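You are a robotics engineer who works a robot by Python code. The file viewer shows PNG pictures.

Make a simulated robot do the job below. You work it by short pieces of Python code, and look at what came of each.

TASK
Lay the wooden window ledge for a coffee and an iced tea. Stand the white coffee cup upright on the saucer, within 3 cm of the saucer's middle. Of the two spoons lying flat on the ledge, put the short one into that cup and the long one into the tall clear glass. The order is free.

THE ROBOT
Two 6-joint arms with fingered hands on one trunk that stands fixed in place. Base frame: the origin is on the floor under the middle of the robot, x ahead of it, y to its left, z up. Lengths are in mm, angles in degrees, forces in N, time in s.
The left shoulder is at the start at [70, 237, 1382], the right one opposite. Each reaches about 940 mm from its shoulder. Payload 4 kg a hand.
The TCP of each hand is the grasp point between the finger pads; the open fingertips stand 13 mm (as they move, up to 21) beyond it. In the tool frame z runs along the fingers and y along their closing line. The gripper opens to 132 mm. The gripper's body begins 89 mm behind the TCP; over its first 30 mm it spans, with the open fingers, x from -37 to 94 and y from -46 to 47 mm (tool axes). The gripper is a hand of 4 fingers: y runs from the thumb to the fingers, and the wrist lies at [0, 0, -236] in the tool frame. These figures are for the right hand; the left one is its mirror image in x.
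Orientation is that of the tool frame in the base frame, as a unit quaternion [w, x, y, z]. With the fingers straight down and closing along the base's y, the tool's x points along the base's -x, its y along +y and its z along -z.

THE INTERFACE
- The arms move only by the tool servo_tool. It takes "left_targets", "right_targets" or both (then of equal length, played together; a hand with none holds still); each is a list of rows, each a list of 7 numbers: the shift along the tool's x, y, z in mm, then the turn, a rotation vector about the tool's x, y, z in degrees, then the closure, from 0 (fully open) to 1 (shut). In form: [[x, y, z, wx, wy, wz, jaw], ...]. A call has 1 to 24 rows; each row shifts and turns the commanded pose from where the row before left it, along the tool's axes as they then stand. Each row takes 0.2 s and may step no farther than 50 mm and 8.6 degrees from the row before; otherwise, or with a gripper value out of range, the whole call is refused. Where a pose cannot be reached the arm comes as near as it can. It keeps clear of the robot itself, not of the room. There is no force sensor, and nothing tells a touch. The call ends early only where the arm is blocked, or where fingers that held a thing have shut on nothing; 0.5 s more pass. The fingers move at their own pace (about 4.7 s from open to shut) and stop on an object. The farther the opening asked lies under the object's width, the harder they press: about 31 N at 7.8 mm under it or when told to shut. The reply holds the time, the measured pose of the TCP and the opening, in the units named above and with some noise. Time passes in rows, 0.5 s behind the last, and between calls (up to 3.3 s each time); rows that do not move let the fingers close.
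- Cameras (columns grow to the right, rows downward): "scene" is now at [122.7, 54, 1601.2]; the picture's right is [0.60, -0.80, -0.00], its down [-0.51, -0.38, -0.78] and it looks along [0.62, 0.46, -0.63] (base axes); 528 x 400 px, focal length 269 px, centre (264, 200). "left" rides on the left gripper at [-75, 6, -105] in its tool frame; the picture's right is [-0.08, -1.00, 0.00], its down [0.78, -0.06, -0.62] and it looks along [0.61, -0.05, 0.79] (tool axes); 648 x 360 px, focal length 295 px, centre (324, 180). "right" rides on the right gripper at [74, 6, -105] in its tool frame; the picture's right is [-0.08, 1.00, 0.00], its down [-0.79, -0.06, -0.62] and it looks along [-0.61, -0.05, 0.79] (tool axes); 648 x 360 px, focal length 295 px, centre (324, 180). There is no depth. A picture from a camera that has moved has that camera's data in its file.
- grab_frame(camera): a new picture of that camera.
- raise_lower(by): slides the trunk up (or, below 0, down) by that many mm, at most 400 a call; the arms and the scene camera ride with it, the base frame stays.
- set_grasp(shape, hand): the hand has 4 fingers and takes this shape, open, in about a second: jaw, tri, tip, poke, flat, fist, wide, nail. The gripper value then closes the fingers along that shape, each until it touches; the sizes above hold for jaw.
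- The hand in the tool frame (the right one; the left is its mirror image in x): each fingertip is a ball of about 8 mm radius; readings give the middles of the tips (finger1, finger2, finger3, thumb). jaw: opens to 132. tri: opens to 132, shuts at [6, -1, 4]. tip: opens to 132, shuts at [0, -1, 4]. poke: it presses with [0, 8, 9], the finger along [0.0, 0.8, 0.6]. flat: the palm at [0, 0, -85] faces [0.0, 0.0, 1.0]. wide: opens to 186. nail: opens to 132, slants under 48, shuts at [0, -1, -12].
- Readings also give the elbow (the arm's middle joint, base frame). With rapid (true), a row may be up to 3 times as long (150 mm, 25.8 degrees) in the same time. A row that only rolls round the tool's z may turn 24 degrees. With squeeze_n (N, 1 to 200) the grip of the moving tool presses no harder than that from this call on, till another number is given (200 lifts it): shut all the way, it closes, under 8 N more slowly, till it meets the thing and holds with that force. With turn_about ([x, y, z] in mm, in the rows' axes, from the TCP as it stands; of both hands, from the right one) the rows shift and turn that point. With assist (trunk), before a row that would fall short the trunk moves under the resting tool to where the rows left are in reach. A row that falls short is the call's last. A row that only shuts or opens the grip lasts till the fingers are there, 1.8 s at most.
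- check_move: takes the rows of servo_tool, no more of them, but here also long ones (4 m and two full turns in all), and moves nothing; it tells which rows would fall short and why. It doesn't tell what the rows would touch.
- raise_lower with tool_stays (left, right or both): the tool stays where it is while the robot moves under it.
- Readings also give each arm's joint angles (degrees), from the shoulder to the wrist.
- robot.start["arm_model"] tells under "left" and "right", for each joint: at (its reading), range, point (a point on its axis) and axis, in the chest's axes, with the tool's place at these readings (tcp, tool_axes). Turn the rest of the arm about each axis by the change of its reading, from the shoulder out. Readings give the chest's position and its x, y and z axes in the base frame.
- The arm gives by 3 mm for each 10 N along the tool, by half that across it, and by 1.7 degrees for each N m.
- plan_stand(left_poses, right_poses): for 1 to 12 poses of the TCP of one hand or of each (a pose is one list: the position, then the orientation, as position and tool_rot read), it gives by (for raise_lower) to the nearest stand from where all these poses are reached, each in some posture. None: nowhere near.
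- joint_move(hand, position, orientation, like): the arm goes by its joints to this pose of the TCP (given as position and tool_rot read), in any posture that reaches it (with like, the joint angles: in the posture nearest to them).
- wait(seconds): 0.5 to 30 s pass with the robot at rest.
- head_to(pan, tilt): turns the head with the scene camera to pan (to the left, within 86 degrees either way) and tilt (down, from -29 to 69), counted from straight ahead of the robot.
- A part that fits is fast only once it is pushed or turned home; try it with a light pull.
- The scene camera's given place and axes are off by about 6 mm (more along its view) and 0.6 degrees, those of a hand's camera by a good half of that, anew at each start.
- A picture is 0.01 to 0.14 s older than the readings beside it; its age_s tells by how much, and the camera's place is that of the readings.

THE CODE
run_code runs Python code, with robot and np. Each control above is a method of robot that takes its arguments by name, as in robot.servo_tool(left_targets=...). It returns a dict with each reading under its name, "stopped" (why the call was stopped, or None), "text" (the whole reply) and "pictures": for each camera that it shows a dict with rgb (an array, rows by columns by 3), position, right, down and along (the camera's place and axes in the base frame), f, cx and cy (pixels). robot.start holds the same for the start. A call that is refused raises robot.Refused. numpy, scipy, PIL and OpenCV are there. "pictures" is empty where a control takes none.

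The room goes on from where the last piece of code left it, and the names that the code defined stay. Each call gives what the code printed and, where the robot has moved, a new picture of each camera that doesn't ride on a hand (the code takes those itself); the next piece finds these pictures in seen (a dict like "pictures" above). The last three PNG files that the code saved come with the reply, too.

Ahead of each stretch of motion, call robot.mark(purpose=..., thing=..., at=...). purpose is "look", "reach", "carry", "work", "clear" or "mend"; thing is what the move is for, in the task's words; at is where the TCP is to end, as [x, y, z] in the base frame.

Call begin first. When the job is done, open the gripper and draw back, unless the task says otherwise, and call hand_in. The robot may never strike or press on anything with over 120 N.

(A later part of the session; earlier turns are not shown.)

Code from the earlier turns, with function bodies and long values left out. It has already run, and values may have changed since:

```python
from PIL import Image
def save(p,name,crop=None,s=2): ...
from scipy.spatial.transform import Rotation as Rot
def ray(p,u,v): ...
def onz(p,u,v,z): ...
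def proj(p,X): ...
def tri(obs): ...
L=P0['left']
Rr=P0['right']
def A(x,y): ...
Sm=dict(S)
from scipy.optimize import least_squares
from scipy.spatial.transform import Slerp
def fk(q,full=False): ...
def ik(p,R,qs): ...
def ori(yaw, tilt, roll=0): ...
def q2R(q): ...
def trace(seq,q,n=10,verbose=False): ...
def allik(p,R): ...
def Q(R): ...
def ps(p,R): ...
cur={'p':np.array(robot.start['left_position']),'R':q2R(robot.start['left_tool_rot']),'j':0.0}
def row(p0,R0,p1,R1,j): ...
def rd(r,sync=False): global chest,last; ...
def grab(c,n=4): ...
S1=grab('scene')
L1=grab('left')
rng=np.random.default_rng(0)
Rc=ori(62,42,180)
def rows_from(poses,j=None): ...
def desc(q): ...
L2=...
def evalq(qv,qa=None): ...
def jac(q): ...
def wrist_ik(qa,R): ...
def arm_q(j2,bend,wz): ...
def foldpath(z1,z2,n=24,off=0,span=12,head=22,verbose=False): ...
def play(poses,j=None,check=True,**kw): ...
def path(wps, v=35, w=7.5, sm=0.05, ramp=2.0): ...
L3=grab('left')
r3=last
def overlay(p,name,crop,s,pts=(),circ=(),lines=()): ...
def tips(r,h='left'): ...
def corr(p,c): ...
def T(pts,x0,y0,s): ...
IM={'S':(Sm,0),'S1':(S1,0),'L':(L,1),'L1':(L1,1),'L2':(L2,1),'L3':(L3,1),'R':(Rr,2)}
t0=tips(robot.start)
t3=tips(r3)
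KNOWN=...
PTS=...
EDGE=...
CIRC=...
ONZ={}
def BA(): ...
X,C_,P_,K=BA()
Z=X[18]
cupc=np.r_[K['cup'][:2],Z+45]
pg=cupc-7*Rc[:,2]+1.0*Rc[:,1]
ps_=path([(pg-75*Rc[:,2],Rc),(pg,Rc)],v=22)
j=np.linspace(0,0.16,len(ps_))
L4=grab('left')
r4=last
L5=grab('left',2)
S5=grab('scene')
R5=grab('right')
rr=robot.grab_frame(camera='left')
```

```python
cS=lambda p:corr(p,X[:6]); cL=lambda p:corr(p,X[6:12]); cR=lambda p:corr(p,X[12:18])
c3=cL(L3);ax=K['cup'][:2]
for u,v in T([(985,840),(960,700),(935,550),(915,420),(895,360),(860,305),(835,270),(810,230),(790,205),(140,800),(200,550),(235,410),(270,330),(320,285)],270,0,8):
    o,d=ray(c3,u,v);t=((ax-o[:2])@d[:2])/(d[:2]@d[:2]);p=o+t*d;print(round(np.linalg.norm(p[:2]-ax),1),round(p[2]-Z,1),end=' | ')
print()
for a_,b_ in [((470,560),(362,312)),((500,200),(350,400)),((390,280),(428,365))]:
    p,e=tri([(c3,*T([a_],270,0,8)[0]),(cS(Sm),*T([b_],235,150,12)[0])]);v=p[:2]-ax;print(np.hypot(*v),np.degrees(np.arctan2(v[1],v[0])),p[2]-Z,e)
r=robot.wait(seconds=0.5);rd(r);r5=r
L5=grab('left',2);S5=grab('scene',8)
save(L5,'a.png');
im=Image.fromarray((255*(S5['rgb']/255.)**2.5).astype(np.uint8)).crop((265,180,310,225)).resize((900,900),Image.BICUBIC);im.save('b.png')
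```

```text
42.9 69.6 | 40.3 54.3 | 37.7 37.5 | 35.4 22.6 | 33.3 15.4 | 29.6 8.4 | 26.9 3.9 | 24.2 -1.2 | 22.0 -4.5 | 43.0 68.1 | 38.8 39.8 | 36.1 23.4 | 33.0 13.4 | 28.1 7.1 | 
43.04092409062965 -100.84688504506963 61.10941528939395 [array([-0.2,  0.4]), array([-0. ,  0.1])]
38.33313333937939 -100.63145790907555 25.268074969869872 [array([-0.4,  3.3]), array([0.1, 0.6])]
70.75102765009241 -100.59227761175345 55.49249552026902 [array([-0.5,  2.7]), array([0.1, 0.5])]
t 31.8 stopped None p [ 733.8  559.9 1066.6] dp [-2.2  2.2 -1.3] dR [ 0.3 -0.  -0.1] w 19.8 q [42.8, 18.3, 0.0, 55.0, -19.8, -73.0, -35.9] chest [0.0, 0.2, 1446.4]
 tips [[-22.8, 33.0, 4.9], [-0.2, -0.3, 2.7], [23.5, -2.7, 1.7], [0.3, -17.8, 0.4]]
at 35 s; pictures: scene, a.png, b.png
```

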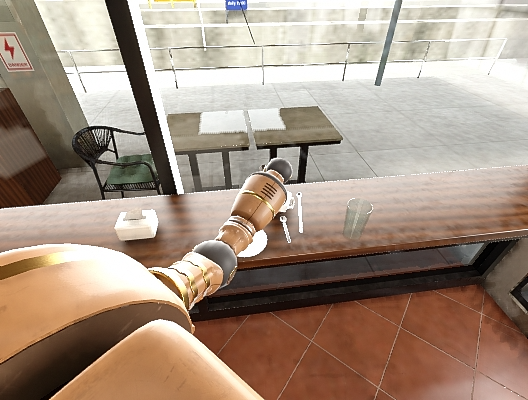

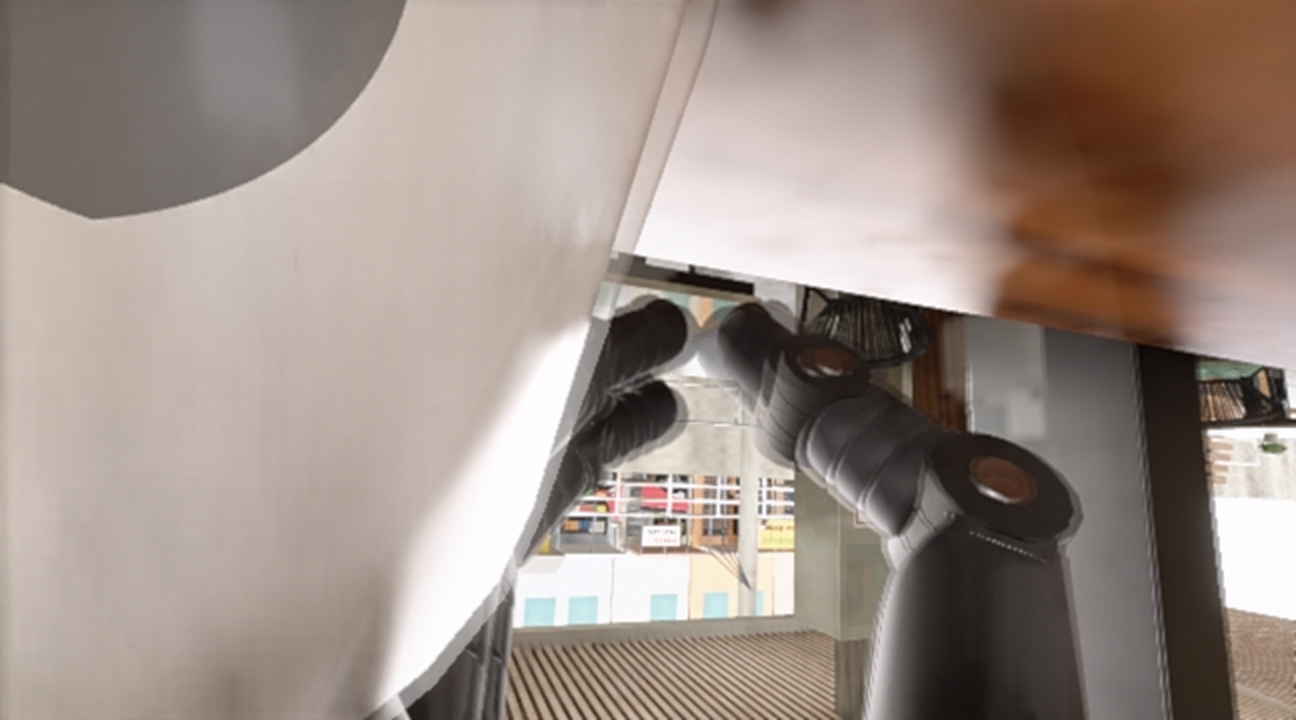

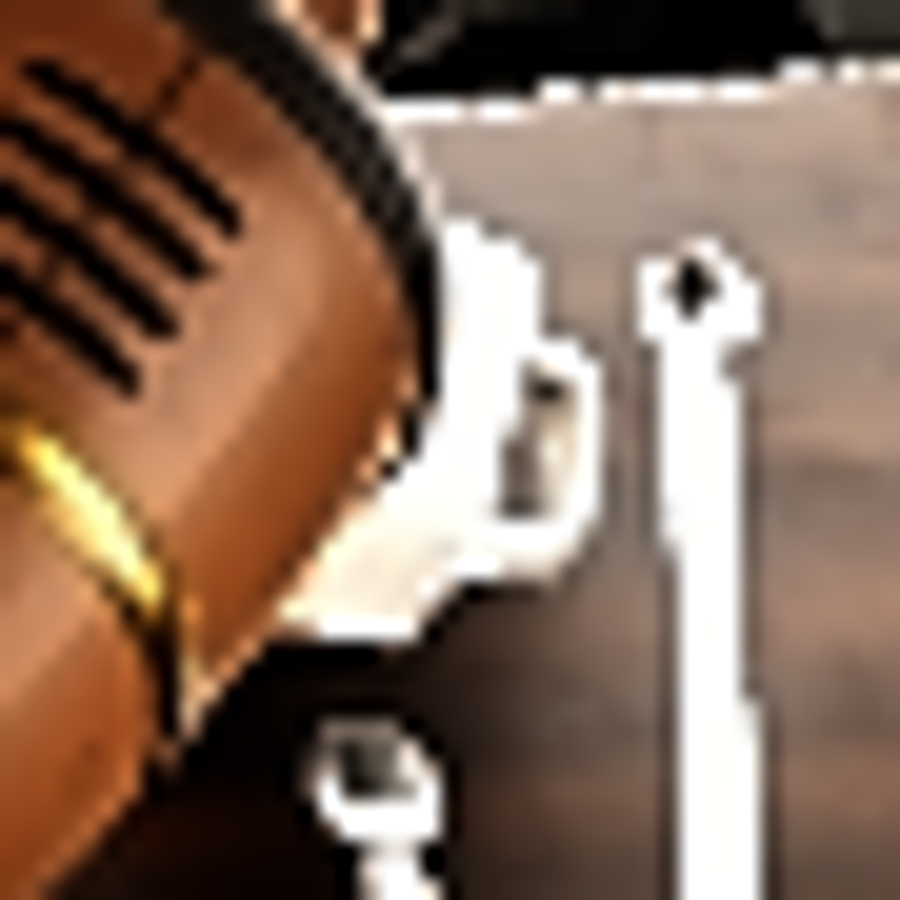

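```python
from scipy.spatial import ConvexHull
prof=np.array([(21.5,0),(23,3),(29,8),(33.2,15),(35.7,23),(38.2,38),(40.5,54),(43,69),(42.5,71)])
th=np.linspace(0,2*np.pi,48,endpoint=False)
rings=[np.c_[r_*np.cos(th),r_*np.sin(th),np.full(48,h)] for r_,h in prof];body=np.concatenate(rings)
handle=np.array([(41,0,58),(55,0,60),(64,0,53),(67,0,40),(62,0,25),(50,0,19),(35,0,18)],float)
c5=cL(L5);s5=cS(S5)
silL=T([(702,0),(686,60),(652,165),(622,255),(596,340),(557,450),(516,560),(495,600),(440,667),(375,718)],0,0,2)
silS=T([(285,625),(410,637),(450,585),(505,440),(540,270)],265,180,20)
def sil_res(cam,Pw,uv,axis=None):
    a=Pw.mean(0)-cam['position'];a/=np.linalg.norm(a);e1=np.cross(a,[0,0,1]);e1/=np.linalg.norm(e1);e2=np.cross(a,e1)
    g=lambda D:np.c_[D@e1/np.maximum(D@a,1e-2),D@e2/np.maximum(D@a,1e-2)]
    H=ConvexHull(g(Pw-cam['position']));D=np.array([ray(cam,u,v)[1] for u,v in uv])
    return (g(D)@H.equations[:,:2].T+H.equations[:,2]).max(1)*cam['f']*(D@a)**2
def f(x):
    R=Rot.from_rotvec(x[3:]).as_matrix();Pw=body@R.T+x[:3]
    hh=proj(s5,R@[51,0,39]+x[:3])-T([(545,445)],265,180,20)[0]
    return np.r_[sil_res(c5,Pw,silL)/5,sil_res(s5,Pw,silS)/0.7,hh/0.8]
out=[]
for i in range(40):
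    R=Rot.from_rotvec(rng.normal(0,.3,3)+[-.5,.4,0])*Rot.from_euler('z',rng.uniform(-100,-20),degrees=True)
    s=least_squares(f,np.r_[np.array([712,452,1045])+rng.normal(0,10,3),R.as_rotvec()],x_scale=[10,10,10,.2,.2,.2]);out.append((s.cost,s.x))
out.sort(key=lambda a:a[0]);pt=np.array(r5['left_position']);Rt=q2R(r5['left_tool_rot'])
for c,x in out[:24:3]:
    R=Rot.from_rotvec(x[3:]).as_matrix();print(round(c,1),x[:3],'axis',R[:,2],'handle',R[:,0],'lowest',round((body@R.T+x[:3])[:,2].min()-Z),'tool foot',Rt.T@(x[:3]-pt),'rim',Rt.T@(x[:3]+71*R[:,2]-pt))
x=out[0][1];R=Rot.from_rotvec(x[3:]).as_matrix();ls=[r_@R.T+x[:3] for r_ in rings]+[handle@R.T+x[:3]]
overlay(c5,'a.png',(0,0,648,360),2,lines=ls);overlay(s5,'b.png',(255,170,315,230),15,lines=ls)
```

```text
2.3 [ 704.716  448.194 1034.132] axis [0.613 0.302 0.73 ] handle [ 0.201 -0.953  0.226] lowest 2 tool foot [-105.225   26.344  -51.107] rim [-41.341  54.778 -63.408]
2.3 [ 704.716  448.194 1034.132] axis [0.613 0.302 0.73 ] handle [ 0.201 -0.953  0.226] lowest 2 tool foot [-105.225   26.344  -51.107] rim [-41.341  54.778 -63.408]
2.3 [ 704.716  448.194 1034.132] axis [0.613 0.302 0.73 ] handle [ 0.201 -0.953  0.226] lowest 2 tool foot [-105.225   26.344  -51.107] rim [-41.341  54.778 -63.408]
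2.3 [ 704.716  448.194 1034.132] axis [0.613 0.302 0.73 ] handle [ 0.201 -0.953  0.226] lowest 2 tool foot [-105.225   26.344  -51.107] rim [-41.341  54.778 -63.408]
2.3 [ 704.716  448.194 1034.132] axis [0.613 0.302 0.73 ] handle [ 0.201 -0.953  0.226] lowest 2 tool foot [-105.225   26.344  -51.107] rim [-41.341  54.778 -63.408]
2.3 [ 704.716  448.194 1034.132] axis [0.613 0.302 0.73 ] handle [ 0.201 -0.953  0.226] lowest 2 tool foot [-105.225   26.344  -51.107] rim [-41.341  54.778 -63.408]
2.3 [ 704.716  448.194 1034.132] axis [0.613 0.302 0.73 ] handle [ 0.201 -0.953  0.226] lowest 2 tool foot [-105.225   26.344  -51.107] rim [-41.341  54.778 -63.408]
2.3 [ 704.716  448.194 1034.132] axis [0.613 0.302 0.73 ] handle [ 0.201 -0.953  0.226] lowest 2 tool foot [-105.225   26.344  -51.107] rim [-41.341  54.778 -63.408]
at 35 s; pictures: a.png, b.png
```

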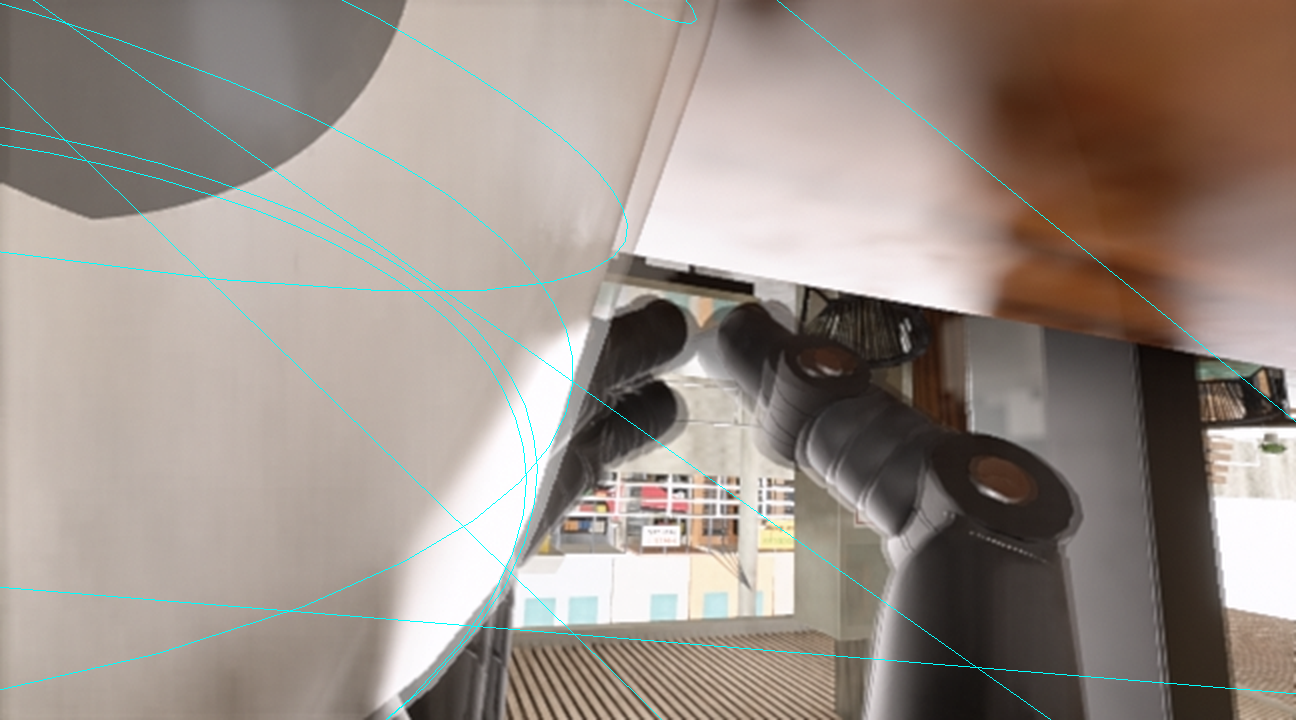

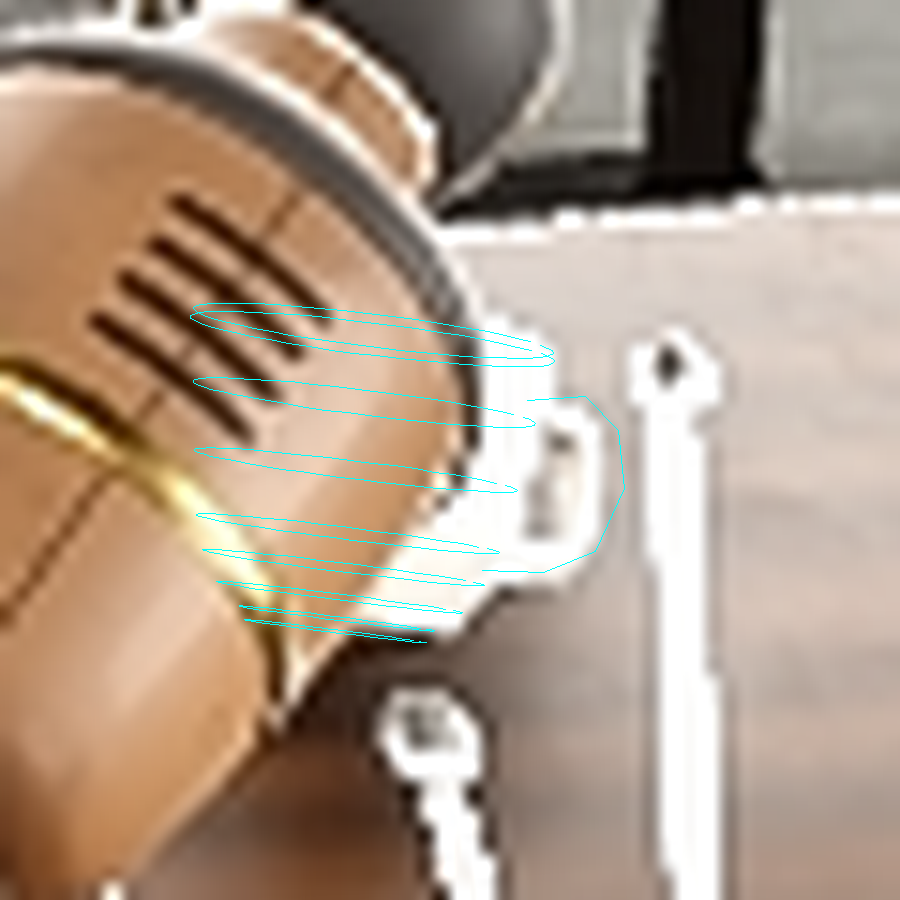

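```python
xc=out[0][1].copy();Rcup=Rot.from_rotvec(xc[3:]).as_matrix();pcup=xc[:3].copy()
cup_in_tool=(Rt.T@(pcup-pt),Rt.T@Rcup)
def cup_now(r,cit=None):
    cit=cit or cup_in_tool
    p=np.array(r['left_position']);R=q2R(r['left_tool_rot']);return p+R@cit[0],R@cit[1]
def right_poses(pcup,Rcup,ang,shift,n):
    axs=np.cross(Rcup[:,2],[0,0,1]);axs/=np.linalg.norm(axs)
    Pw=body@Rcup.T+pcup;piv=(rings[0]@Rcup.T+pcup);piv=piv[piv[:,2].argmin()];o=[]
    for s in (1-np.cos(np.linspace(0,np.pi,n+1)[1:]))/2:
        D=Rot.from_rotvec(axs*np.radians(ang)*s).as_matrix()
        o.append((piv+D@(cur['p']-piv)+np.array(shift)*s,D@cur['R']))
    print('pivot',piv);return o
def showcup(r,Lp,Sp,cit=None):
    p,R=cup_now(r,cit);print('cup',p,'axis',R[:,2],'tilt',np.degrees(np.arccos(R[2,2])),'low',(body@R.T+p)[:,2].min()-Z)
    ls=[r_@R.T+p for r_ in rings]+[handle@R.T+p];c=cL(Lp)
    pts=[X_ for l in ls for X_ in l if (X_-c['position'])@c['along']>12]
    overlay(c,'a.png',(0,0,648,360),2,pts=pts);u,v=np.round(proj(cS(Sp),p)).astype(int)
    overlay(cS(Sp),'b.png',(u-45,v-50,u+45,v+40),11,lines=[ls[0],ls[4],ls[-2],ls[-1]])
ps_=right_poses(pcup,Rcup,18,[-3,8,0],9)
robot.mark(purpose='mend',thing='white coffee cup',at=ps_[-1][0].tolist())
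r=play(ps_);r6=last;L6=grab('left',1);S6=grab('scene',3);showcup(r6,L6,S6)
```

```text
pivot [ 718.24   456.193 1019.457]
t 39.1 stopped None p [ 718.   556.2 1083.1] dp [ 1.1 -1.6 -1.3] dR [0.2 0.1 0.3] w 2.1 q [29.3, 18.8, 0.0, 72.3, -27.4, -64.3, -24.2] chest [0.1, 0.4, 1446.8]
 tips [[-22.3, 19.5, 5.1], [0.2, 4.6, 5.2], [22.2, 3.6, 4.9], [-0.6, -10.8, 3.7]]
cup [ 700.545  450.907 1028.447] axis [0.385 0.181 0.905] tilt 25.194927119994595 low 1.5759434892560193
at 39 s; pictures: scene, a.png, b.png
```

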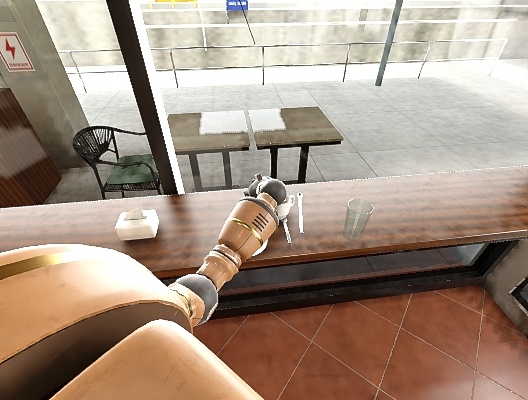

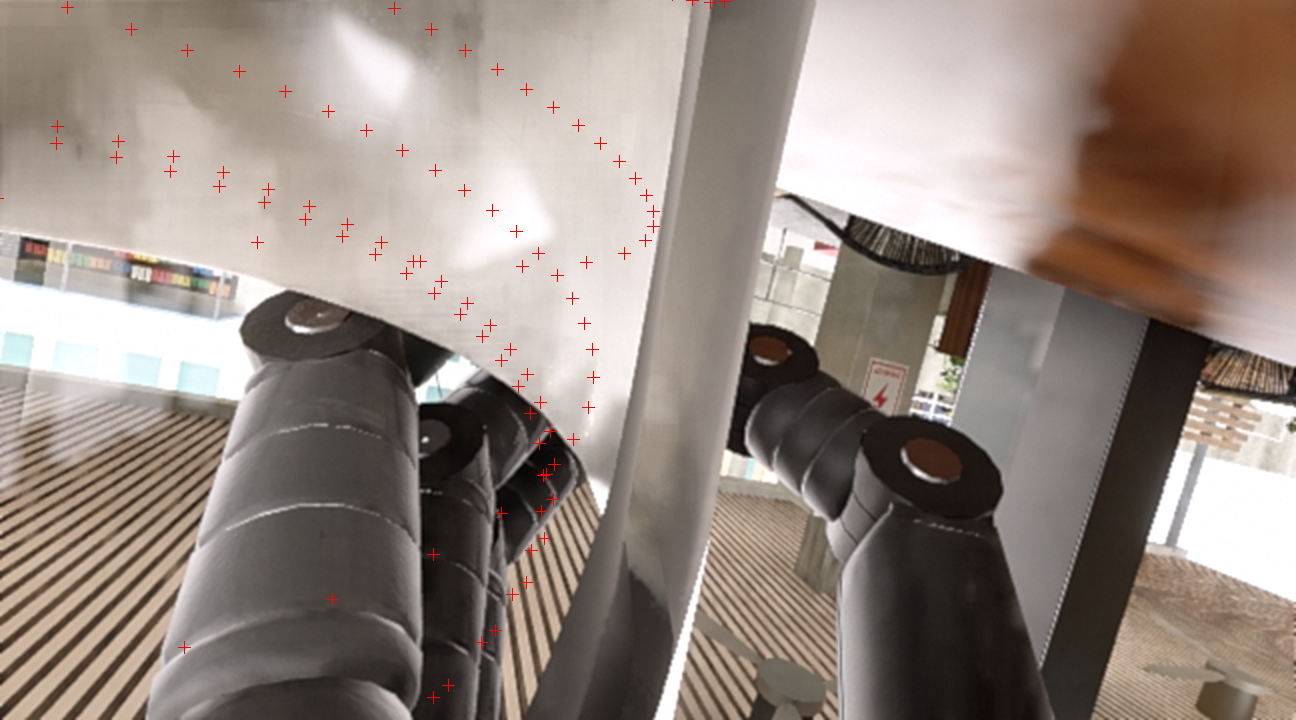

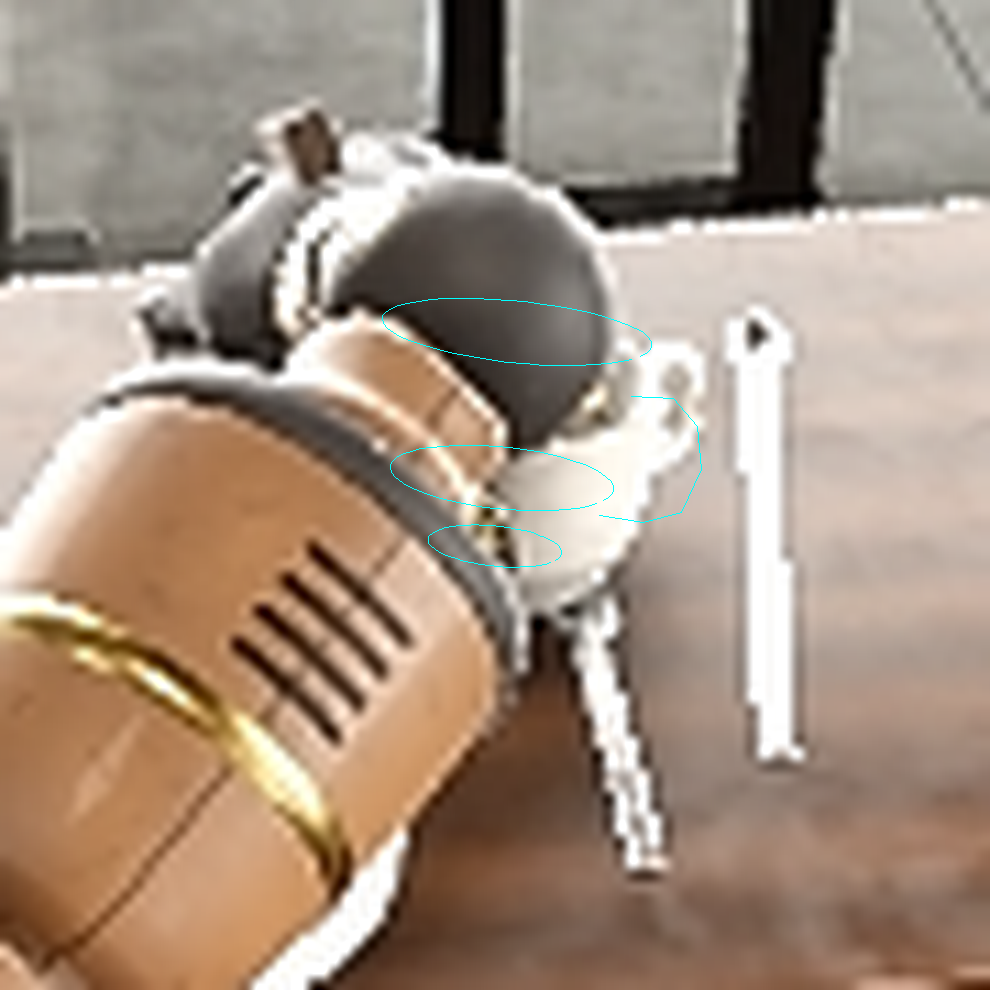

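```python
def rad_res(Pw,pc_,R):
    l=(np.array(Pw)-pc_)@R;return np.hypot(l[:,0],l[:,1])-np.interp(l[:,2],prof[:,1],prof[:,0])
def nearpts(c,uv,dn): return [c['position']+dn*(c['along']+c['right']*(u-c['cx'])/c['f']+c['down']*(v-c['cy'])/c['f']) for u,v in uv]
for dn in (10,15,20,25): print(dn,rad_res(nearpts(c5,T([(405,0),(330,125),(200,200),(95,218),(0,183)],0,0,2),dn),pcup,Rcup))
def circ_res(cam,pc_,R,h,rad,uv):
    n=R[:,2];c0=pc_+h*n;tt=np.linspace(0,2*np.pi,720);Pw=c0+rad*(np.outer(np.cos(tt),R[:,0])+np.outer(np.sin(tt),R[:,1]))-cam['position'];Pw/=np.linalg.norm(Pw,axis=1)[:,None]
    o=[]
    for u,v in uv:
        d=ray(cam,u,v)[1];i=np.argmax(Pw[:-1]@d);nn=np.cross(Pw[i],Pw[i+1]-Pw[i-1 if i else -2]);nn/=np.linalg.norm(nn);o.append(np.sign(nn@d)*max(abs(nn@d),np.linalg.norm(Pw[i]-d)-np.linalg.norm(Pw[i+1]-Pw[i]))*cam['f'])
    return np.array(o)
c6=cL(L6);s6=cS(S6);p_,R_=cup_now(r6);u0,v0=np.round(proj(s6,p_)).astype(int)-[45,50]
def f(x):
    R=Rot.from_rotvec(x[3:]).as_matrix();Pw=body@R.T+x[:3]
    hh=proj(s6,R@[51,0,39]+x[:3])-T([(678,390)],u0,v0,11)[0]
    return np.r_[circ_res(c6,x[:3],R,71,41.5,T([(0,233),(240,277),(400,328),(500,385),(560,440),(605,515)],0,0,2))/2,
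      rad_res(nearpts(c6,T([(812,0),(778,190),(745,350),(712,500),(655,718)],0,0,2),20),x[:3],R)/1.5,
      sil_res(s6,Pw,T([(650,490),(625,560),(590,595),(540,617)],u0,v0,11))/0.7,hh/0.8]
out=[]
for i in range(20):
    R=Rot.from_rotvec(rng.normal(0,.2,3))*Rot.from_euler('z',rng.uniform(-60,0),degrees=True)
    s=least_squares(f,np.r_[np.array([690,440,1022])+rng.normal(0,6,3),R.as_rotvec()],x_scale=[10,10,10,.2,.2,.2],diff_step=1e-5);out.append((s.cost,s.x))
out.sort(key=lambda a:a[0]);pt=np.array(r6['left_position']);Rt=q2R(r6['left_tool_rot'])
for c,x in out[:12:3]:
    R=Rot.from_rotvec(x[3:]).as_matrix();print(round(c,1),x[:3],'axis',R[:,2],'handle',R[:,0],'lowest',round((body@R.T+x[:3])[:,2].min()-Z),'tool foot',Rt.T@(x[:3]-pt),'rim',Rt.T@(x[:3]+71*R[:,2]-pt))
x=out[0][1];Rcup=Rot.from_rotvec(x[3:]).as_matrix();pcup=x[:3].copy();cup_in_tool=(Rt.T@(pcup-pt),Rt.T@Rcup)
L6b=grab('left',1);showcup(r6,L6b,grab('scene',4))
```

```text
10 [9.111 9.306 8.52  7.573 6.331]
15 [ 3.347  3.576  2.325  0.882 -0.968]
20 [-2.241 -2.049 -3.844 -5.775 -8.203]
25 [ -7.554  -7.516  -9.923 -12.391 -15.376]
9.0 [ 698.083  432.589 1027.296] axis [0.165 0.206 0.965] handle [ 0.934 -0.348 -0.085] lowest 4 tool foot [-116.56    32.875  -64.215] rim [-50.435  47.8   -85.329]
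9.0 [ 698.083  432.589 1027.296] axis [0.165 0.206 0.965] handle [ 0.934 -0.348 -0.085] lowest 4 tool foot [-116.56    32.875  -64.215] rim [-50.435  47.8   -85.329]
9.0 [ 698.083  432.589 1027.296] axis [0.165 0.206 0.965] handle [ 0.934 -0.348 -0.085] lowest 4 tool foot [-116.56    32.875  -64.215] rim [-50.435  47.8   -85.329]
9.0 [ 698.083  432.589 1027.296] axis [0.165 0.206 0.965] handle [ 0.934 -0.348 -0.085] lowest 4 tool foot [-116.56    32.875  -64.215] rim [-50.435  47.8   -85.329]
cup [ 698.083  432.589 1027.296] axis [0.165 0.206 0.965] tilt 15.293761107387846 low 3.901319894491621
at 39 s; pictures: a.png, b.png
```

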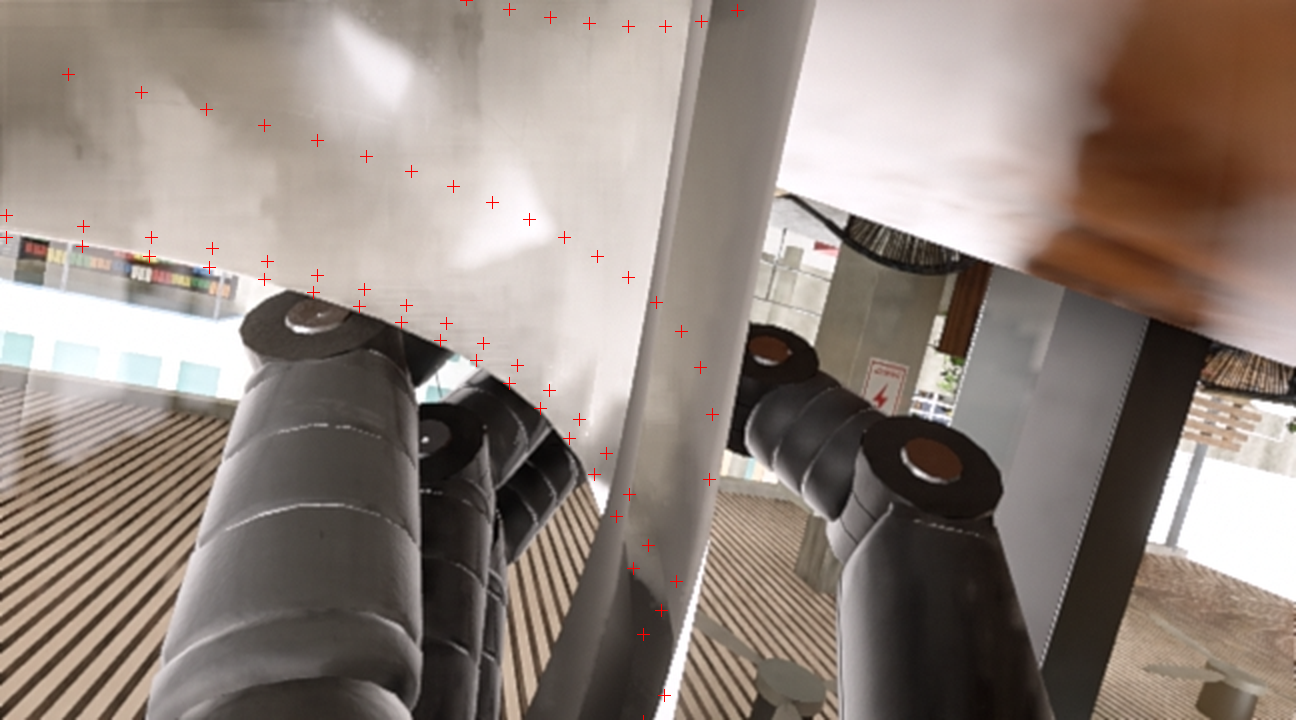

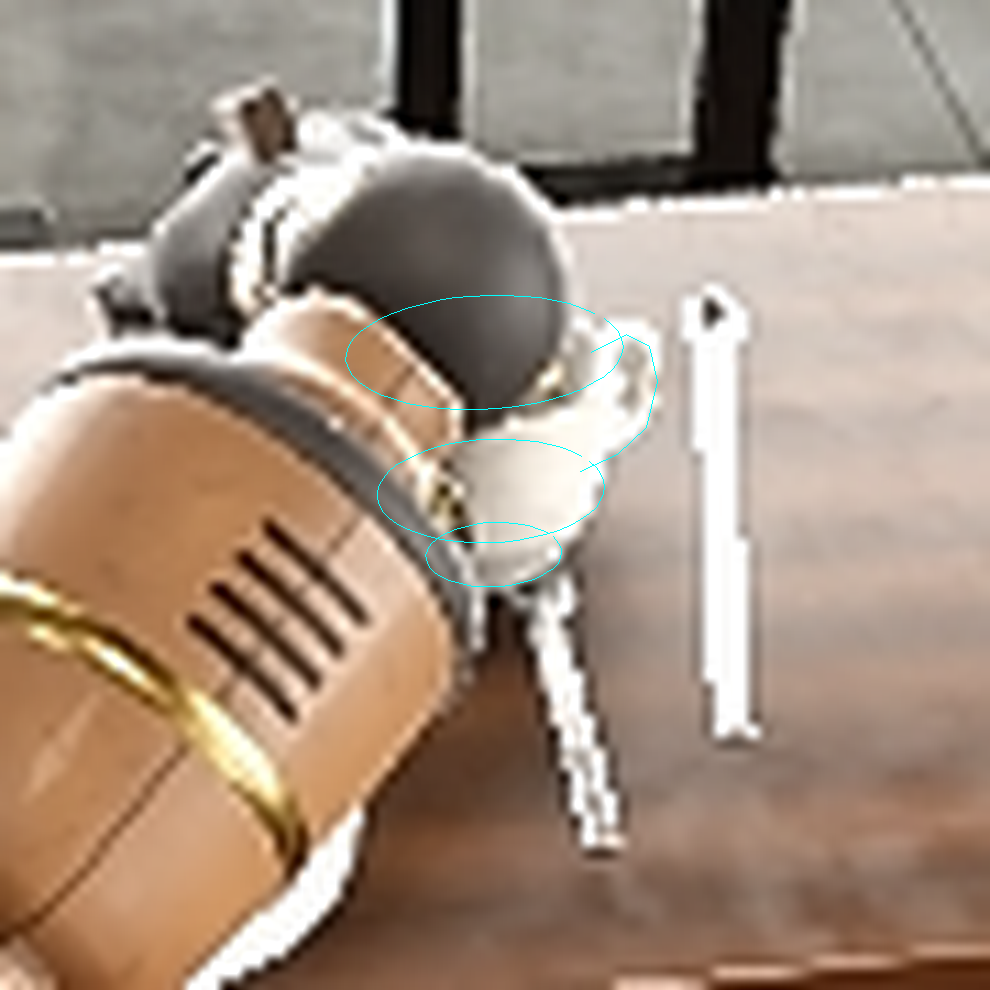

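```python
R_=cur['R'];p_=cur['p']
w1=p_+R_@[18,-9,-10];w2=w1+R_@[8,-10,-6]+[0,0,62]
Rtop=ori(0,5,180);ptop=np.array([685,438,1170.])
Rm=Slerp([0,1],Rot.from_matrix([R_,Rtop]))(0.15).as_matrix()
trace([('w1',w1,R_),('w2',w2,Rm),('top',ptop,Rtop),('g',[703,440,1070],ori(0,0,180)),('l',[700,440,1115],ori(0,0,180)),('s',[540,453,1110],ori(20,12,180)),('s',[540,453,1075],ori(20,12,180)),('s0',[540,453,1100],ori(20,0,180))],np.array(last['left_joint angles']))
ps_=path([(w1,R_),(w2,Rm),(ptop,Rtop)],v=18,w=7,sm=0.03,ramp=3)
print(len(ps_))
j=[1.0]*3+[0.0]*(len(ps_)-3)
robot.mark(purpose='mend',thing='white coffee cup',at=ptop.tolist())
r=play(ps_,j=j);r7=last
```

```text
w1 [ 28.  21.   0.  77. -24. -67. -26.] err 0.0 margin [ 94.  42.  67. 137.  48. 146.] minJ6 65 turn 0 elbow [ 254.  366. 1166.]
w2 [ 31.  29.   0.  86.  -7. -79. -43.] err 0.0 margin [ 94.  45.  58. 142.  36. 129.] minJ6 68 turn 12 elbow [ 258.  408. 1193.]
top [  53.   22.    0.   63.   16. -113. -100.] err 0.0 margin [ 98.  45.  58. 147.   2.  72.] minJ6 82 turn 70 elbow [ 355.  370. 1273.]
g [  57.   18.    0.   40.   10.  -98. -104.] err 0.0 margin [113.  41.  38. 149.   3.  68.] minJ6 98 turn 5 elbow [ 372.  350. 1289.]
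l [  58.   19.    0.   46.   10. -105. -104.] err 0.0 margin [112.  42.  38. 154.  10.  68.] minJ6 99 turn 0 elbow [ 373.  355. 1293.]
s [  18.   41.    0.  104.   38. -108.  -62.] err 0.0 margin [ 84.  44.  40. 126.   2.  72.] minJ6 108 turn 23 elbow [ 184.  470. 1198.]
s [  15.   39.    0.  102.   36. -104.  -64.] err 0.0 margin [ 81.  62.  40. 126.   8. 108.] minJ6 104 turn 0 elbow [ 173.  462. 1186.]
s0 [  26.   35.    0.   93.   36. -118.  -68.] err 0.0 margin [ 82.  58.  43. 128.  -3. 104.] minJ6 105 turn 12 elbow [ 226.  444. 1198.]
18
t 44.0 stopped None p [ 684.5  437.1 1171.6] dp [-0.5 -0.9  1.6] dR [ 0.2  0.2 -0.3] w 131.6 q [52.9, 21.9, 0.0, 64.1, 15.6, -113.1, -100.1] chest [0.2, 0.4, 1446.8]
 tips [[-22.7, 73.4, 4.9], [-0.1, 73.7, 4.7], [23.3, 73.2, 4.8], [0.2, -76.0, 3.8]]
at 44 s; pictures: scene
```

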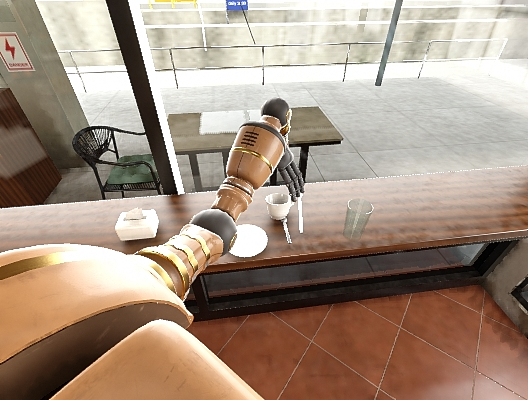

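```python
L7=grab('left',3);S7=grab('scene',3);save(L7,'a.png');save(S7,'b.png',(215,150,335,270),9)
```

```text
at 44 s; pictures: a.png, b.png
```

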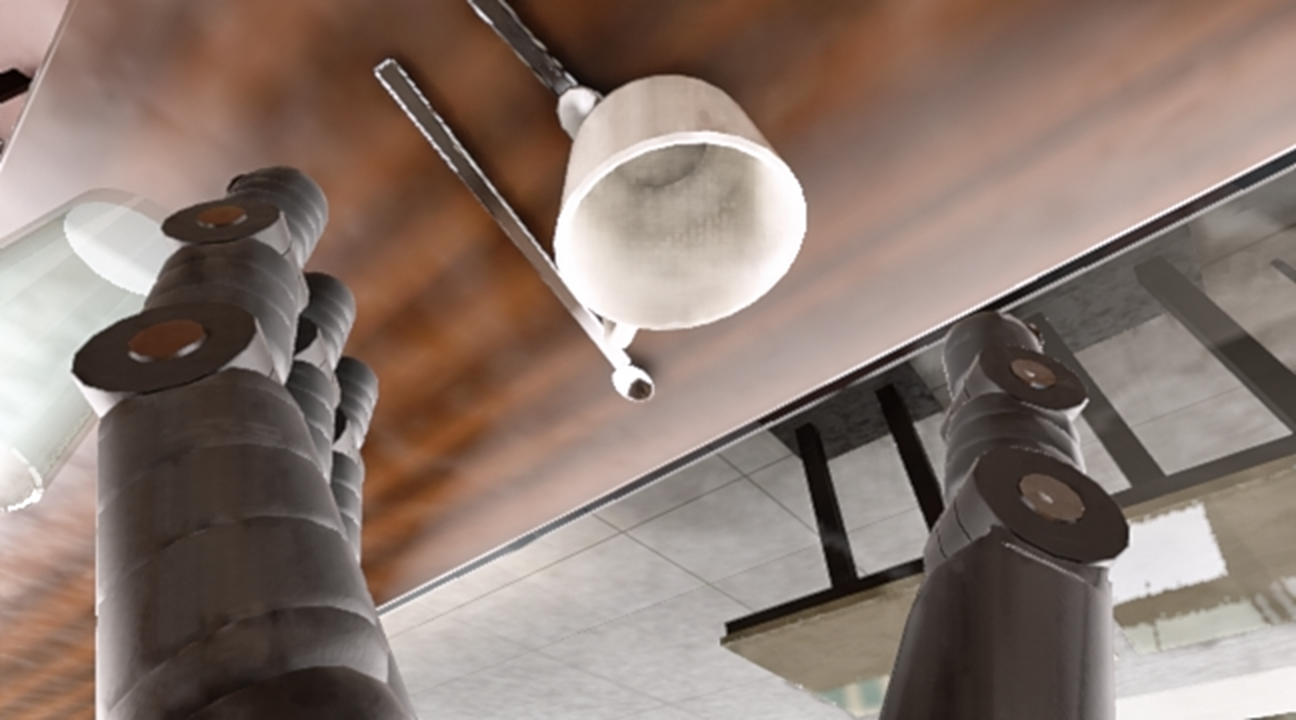

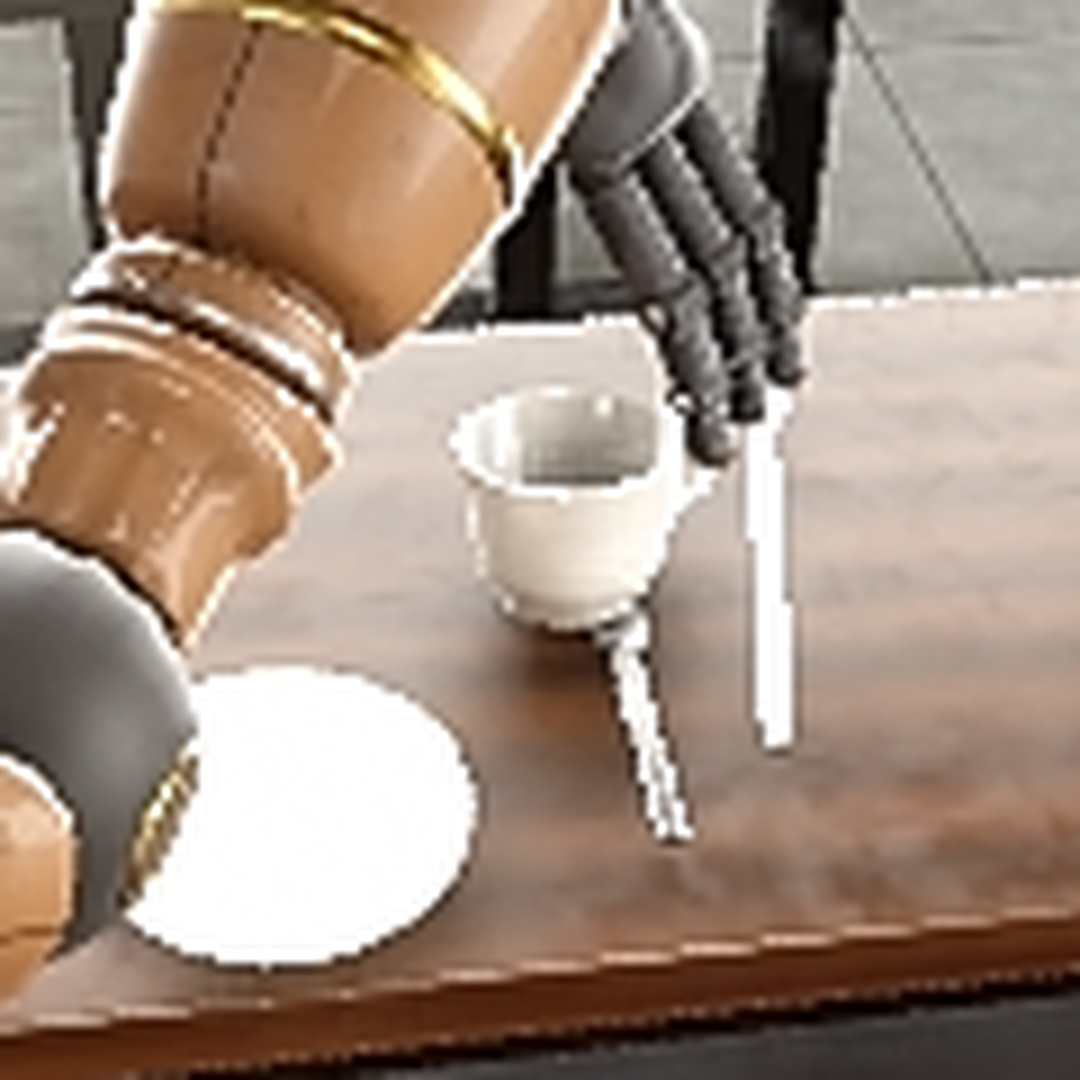

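```python
save(L7,'a.png',(170,0,430,210),5)
overlay(cL(L7),'b.png',(0,0,648,360),2,lines=[np.c_[K[n][0]+K[n][3]*np.cos(th),K[n][1]+K[n][3]*np.sin(th),np.full(48,K[n][2])] for n in('grim','gfoot')])
overlay(cR(R5),'c.png',(548,130,648,260),7,lines=[np.c_[K[n][0]+K[n][3]*np.cos(th),K[n][1]+K[n][3]*np.sin(th),np.full(48,K[n][2])] for n in('grim','gfoot')])
```

```text
at 44 s; pictures: a.png, b.png, c.png
```

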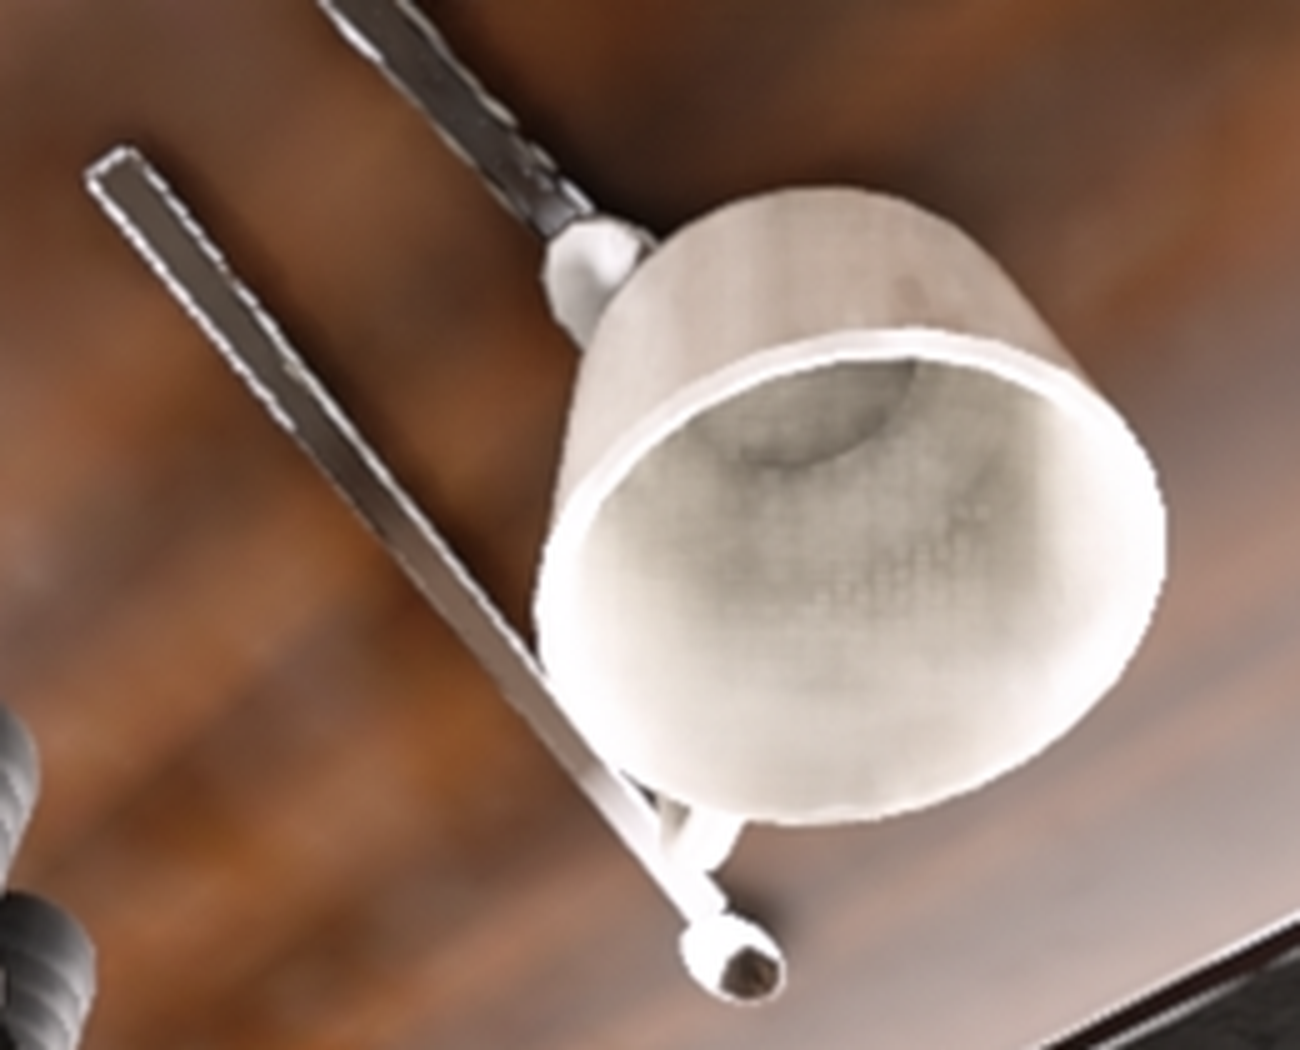

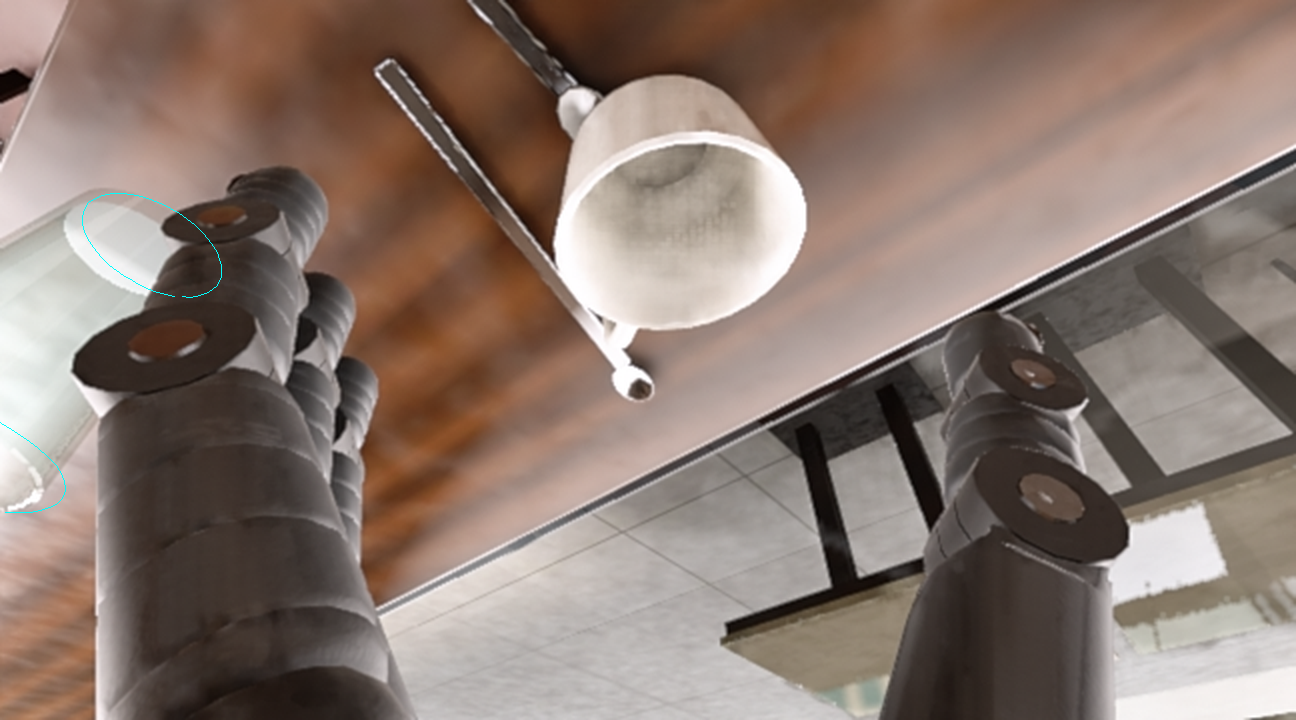

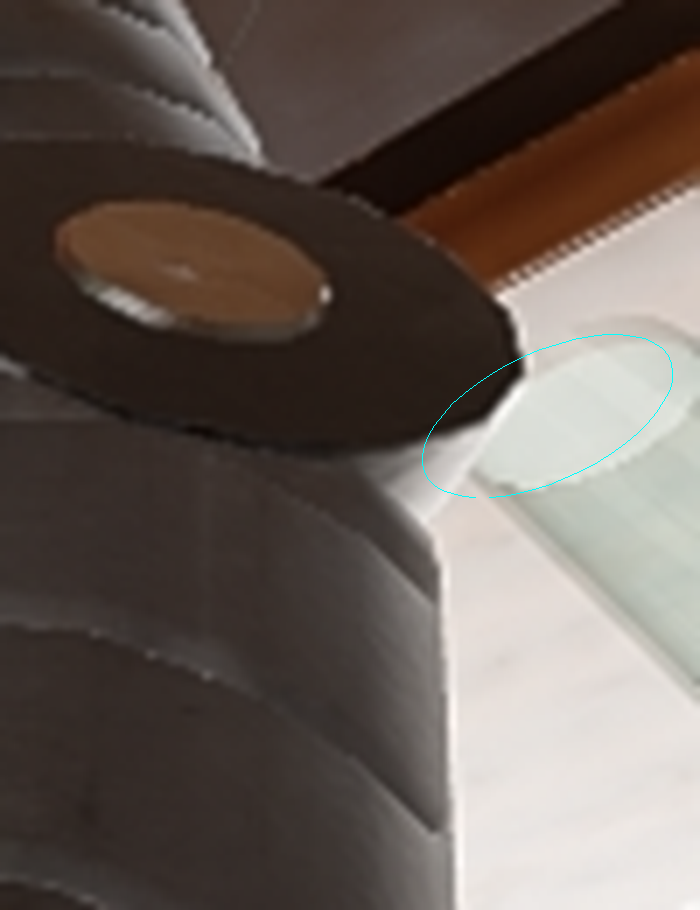

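```python
IM.update({'L7':(L7,1),'R5':(R5,2),'S7':(S7,0)})
PTS['lend']=[('L7',*T([(108,160)],170,0,5)[0]),('S',*T([(812,822)],235,150,12)[0]),('S1',*T([(950,748)],215,165,11)[0])]
PTS['lbowl']=[('L7',*T([(733,957)],170,0,5)[0]),('S',*T([(792,378)],235,150,12)[0]),('S1',*T([(932,326)],215,165,11)[0])]
ONZ.update({'lend':(5,3),'lbowl':(6,4)})
EDGE['far']['L7']=T([(382,603),(1296,141)],0,0,2)+T([(1022,1048),(1300,910)],170,0,5)
EDGE['front']['L7']=T([(68,0),(0,165)],0,0,2);EDGE['front']['R5']=T([(500,287),(700,175)],548,130,7)
CIRC['gfoot'][1].update({'L7':T([(105,188),(135,193),(165,207)],0,0,2),'R5':T([(580,327),(630,315),(665,320)],548,130,7)})
CIRC['grim'][1]['L7']=T([(10,510),(38,500),(42,483),(22,455)],0,0,2)
X,C_,P_,K=BA();Z=X[18];print(P_['lend'],P_['lbowl'])
c7=cL(L7);s7=cS(S7)
rimL=T([(535,620),(565,500),(690,385),(900,327),(1070,372),(1167,530),(1110,685),(960,792),(800,825),(620,770)],170,0,5)
silL=T([(572,400),(610,300),(700,215),(820,186),(940,212),(1020,297)],170,0,5)
rimS=T([(450,440),(565,387),(560,497)],215,150,9);silS=T([(480,560),(515,615),(560,629),(655,575)],215,150,9)
def f(x):
    R=Rot.from_rotvec([x[3],x[4],0]).as_matrix();k=x[5];Pw=k*body@R.T+x[:3]
    return np.r_[sil_res(c7,k*np.r_[rings[-1],rings[-2]]@R.T+x[:3],rimL),sil_res(c7,Pw,silL)/1.5,sil_res(s7,k*rings[-1]@R.T+x[:3],rimS)/.7,sil_res(s7,Pw,silS)/.7,(k-1)/.02,(Pw[:,2].min()-Z)/3]
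s=least_squares(f,[700,435,1026,-.2,.15,1]);x=s.x;Rcup=Rot.from_rotvec([x[3],x[4],0]).as_matrix();pcup=x[:3]
print(x,s.fun,Rcup[:,2],np.degrees(np.arccos(Rcup[2,2])),'mid',pcup+45*Rcup[:,2],'rim',pcup+71*Rcup[:,2])
h=onz(c7,*T([(695,860)],170,0,5)[0],1068)-(pcup+52*Rcup[:,2]);print(h,np.degrees(np.arctan2(h[1],h[0])))
```

```text
scene [-7.97   0.258 -0.647 -0.306 -0.375 -0.07 ] left [-3.664 -2.84  -1.039 -0.411  0.219  0.37 ] right [-0.687  0.141  1.997  0.036 -0.156  0.111]
Z,ang,front,far [1020.041   44.691  630.827  986.842] [1.395 0.229 0.884 2.068]
{'prior': 1.6, 'known': 0.8, 'tb1': 1.3, 'tb2': 0.5, 'slot': 0.2, 'tabNR': 1.1, 'sgBR': 0.2, 'sgTR': 0.3, 'blL': 0.7, 'blR': 0.4, 'lend': 0.5, 'lbowl': 0.5, 'front': 1.4, 'far': 0.7, 'cup': 0.4, 'saucer': 0.5, 'foot': 0.2, 'grim': 0.9, 'gfoot': 0.7, 'tie': 0.3}
cup [ 736.707  561.179 1089.883   43.023]
saucer [ 538.805  451.3   1035.822   69.338]
foot [ 736.72   561.162 1020.026   22.252]
grim [ 771.54   196.766 1146.306   37.048]
gfoot [ 771.622  196.758 1020.122   28.663]
[ 678.587  333.32  1024.137] [ 844.206  439.796 1026.477]
[ 698.328  439.579 1022.494   -0.136    0.147    1.011] [ 0.329  0.478 -0.446 -0.233  0.096  0.817 -0.035 -0.456 -0.016  0.02
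  0.298  0.08  -0.54  -0.819  0.494 -0.222  0.628 -0.307  0.963 -0.464
  0.55   0.144  0.28   0.53  -0.623] [0.146 0.135 0.98 ] 11.487224769849037 mid [ 704.92   445.65  1066.593] rim [ 708.728  449.158 1092.072]
[ 71.158 -17.339  -5.452] -13.694115695405275
at 44 s; pictures: none, as the robot has not moved
```

```python
Rg=ori(5,0,180);pg=np.array([705,445.5,1073.])
robot.mark(purpose='mend',thing='white coffee cup',at=pg.tolist())
ps_=path([(pg+[1,2,55],Rg),(pg,Rg)],v=20)
j=list(np.linspace(0,0.15,len(ps_)))
r=play(ps_+[ps_[-1]],j=j+[1-74/132],squeeze_n=15);r8=last
L8=grab('left',1);S8=grab('scene',2);save(L8,'a.png');save(S8,'b.png',(215,150,335,270),9)
```

```text
t 47.7 stopped None p [ 705.4  445.5 1072.1] dp [ 0.4 -0.  -0.9] dR [0.1 0.1 0.1] w 70.8 q [57.9, 18.8, 0.0, 38.4, 9.9, -97.5, -99.9] chest [0.3, 0.3, 1446.8]
 tips [[-23.7, 39.4, 4.8], [0.7, 46.2, 4.5], [23.5, 41.1, 5.1], [-0.2, -46.4, 3.1]]
at 48 s; pictures: scene, a.png, b.png
```

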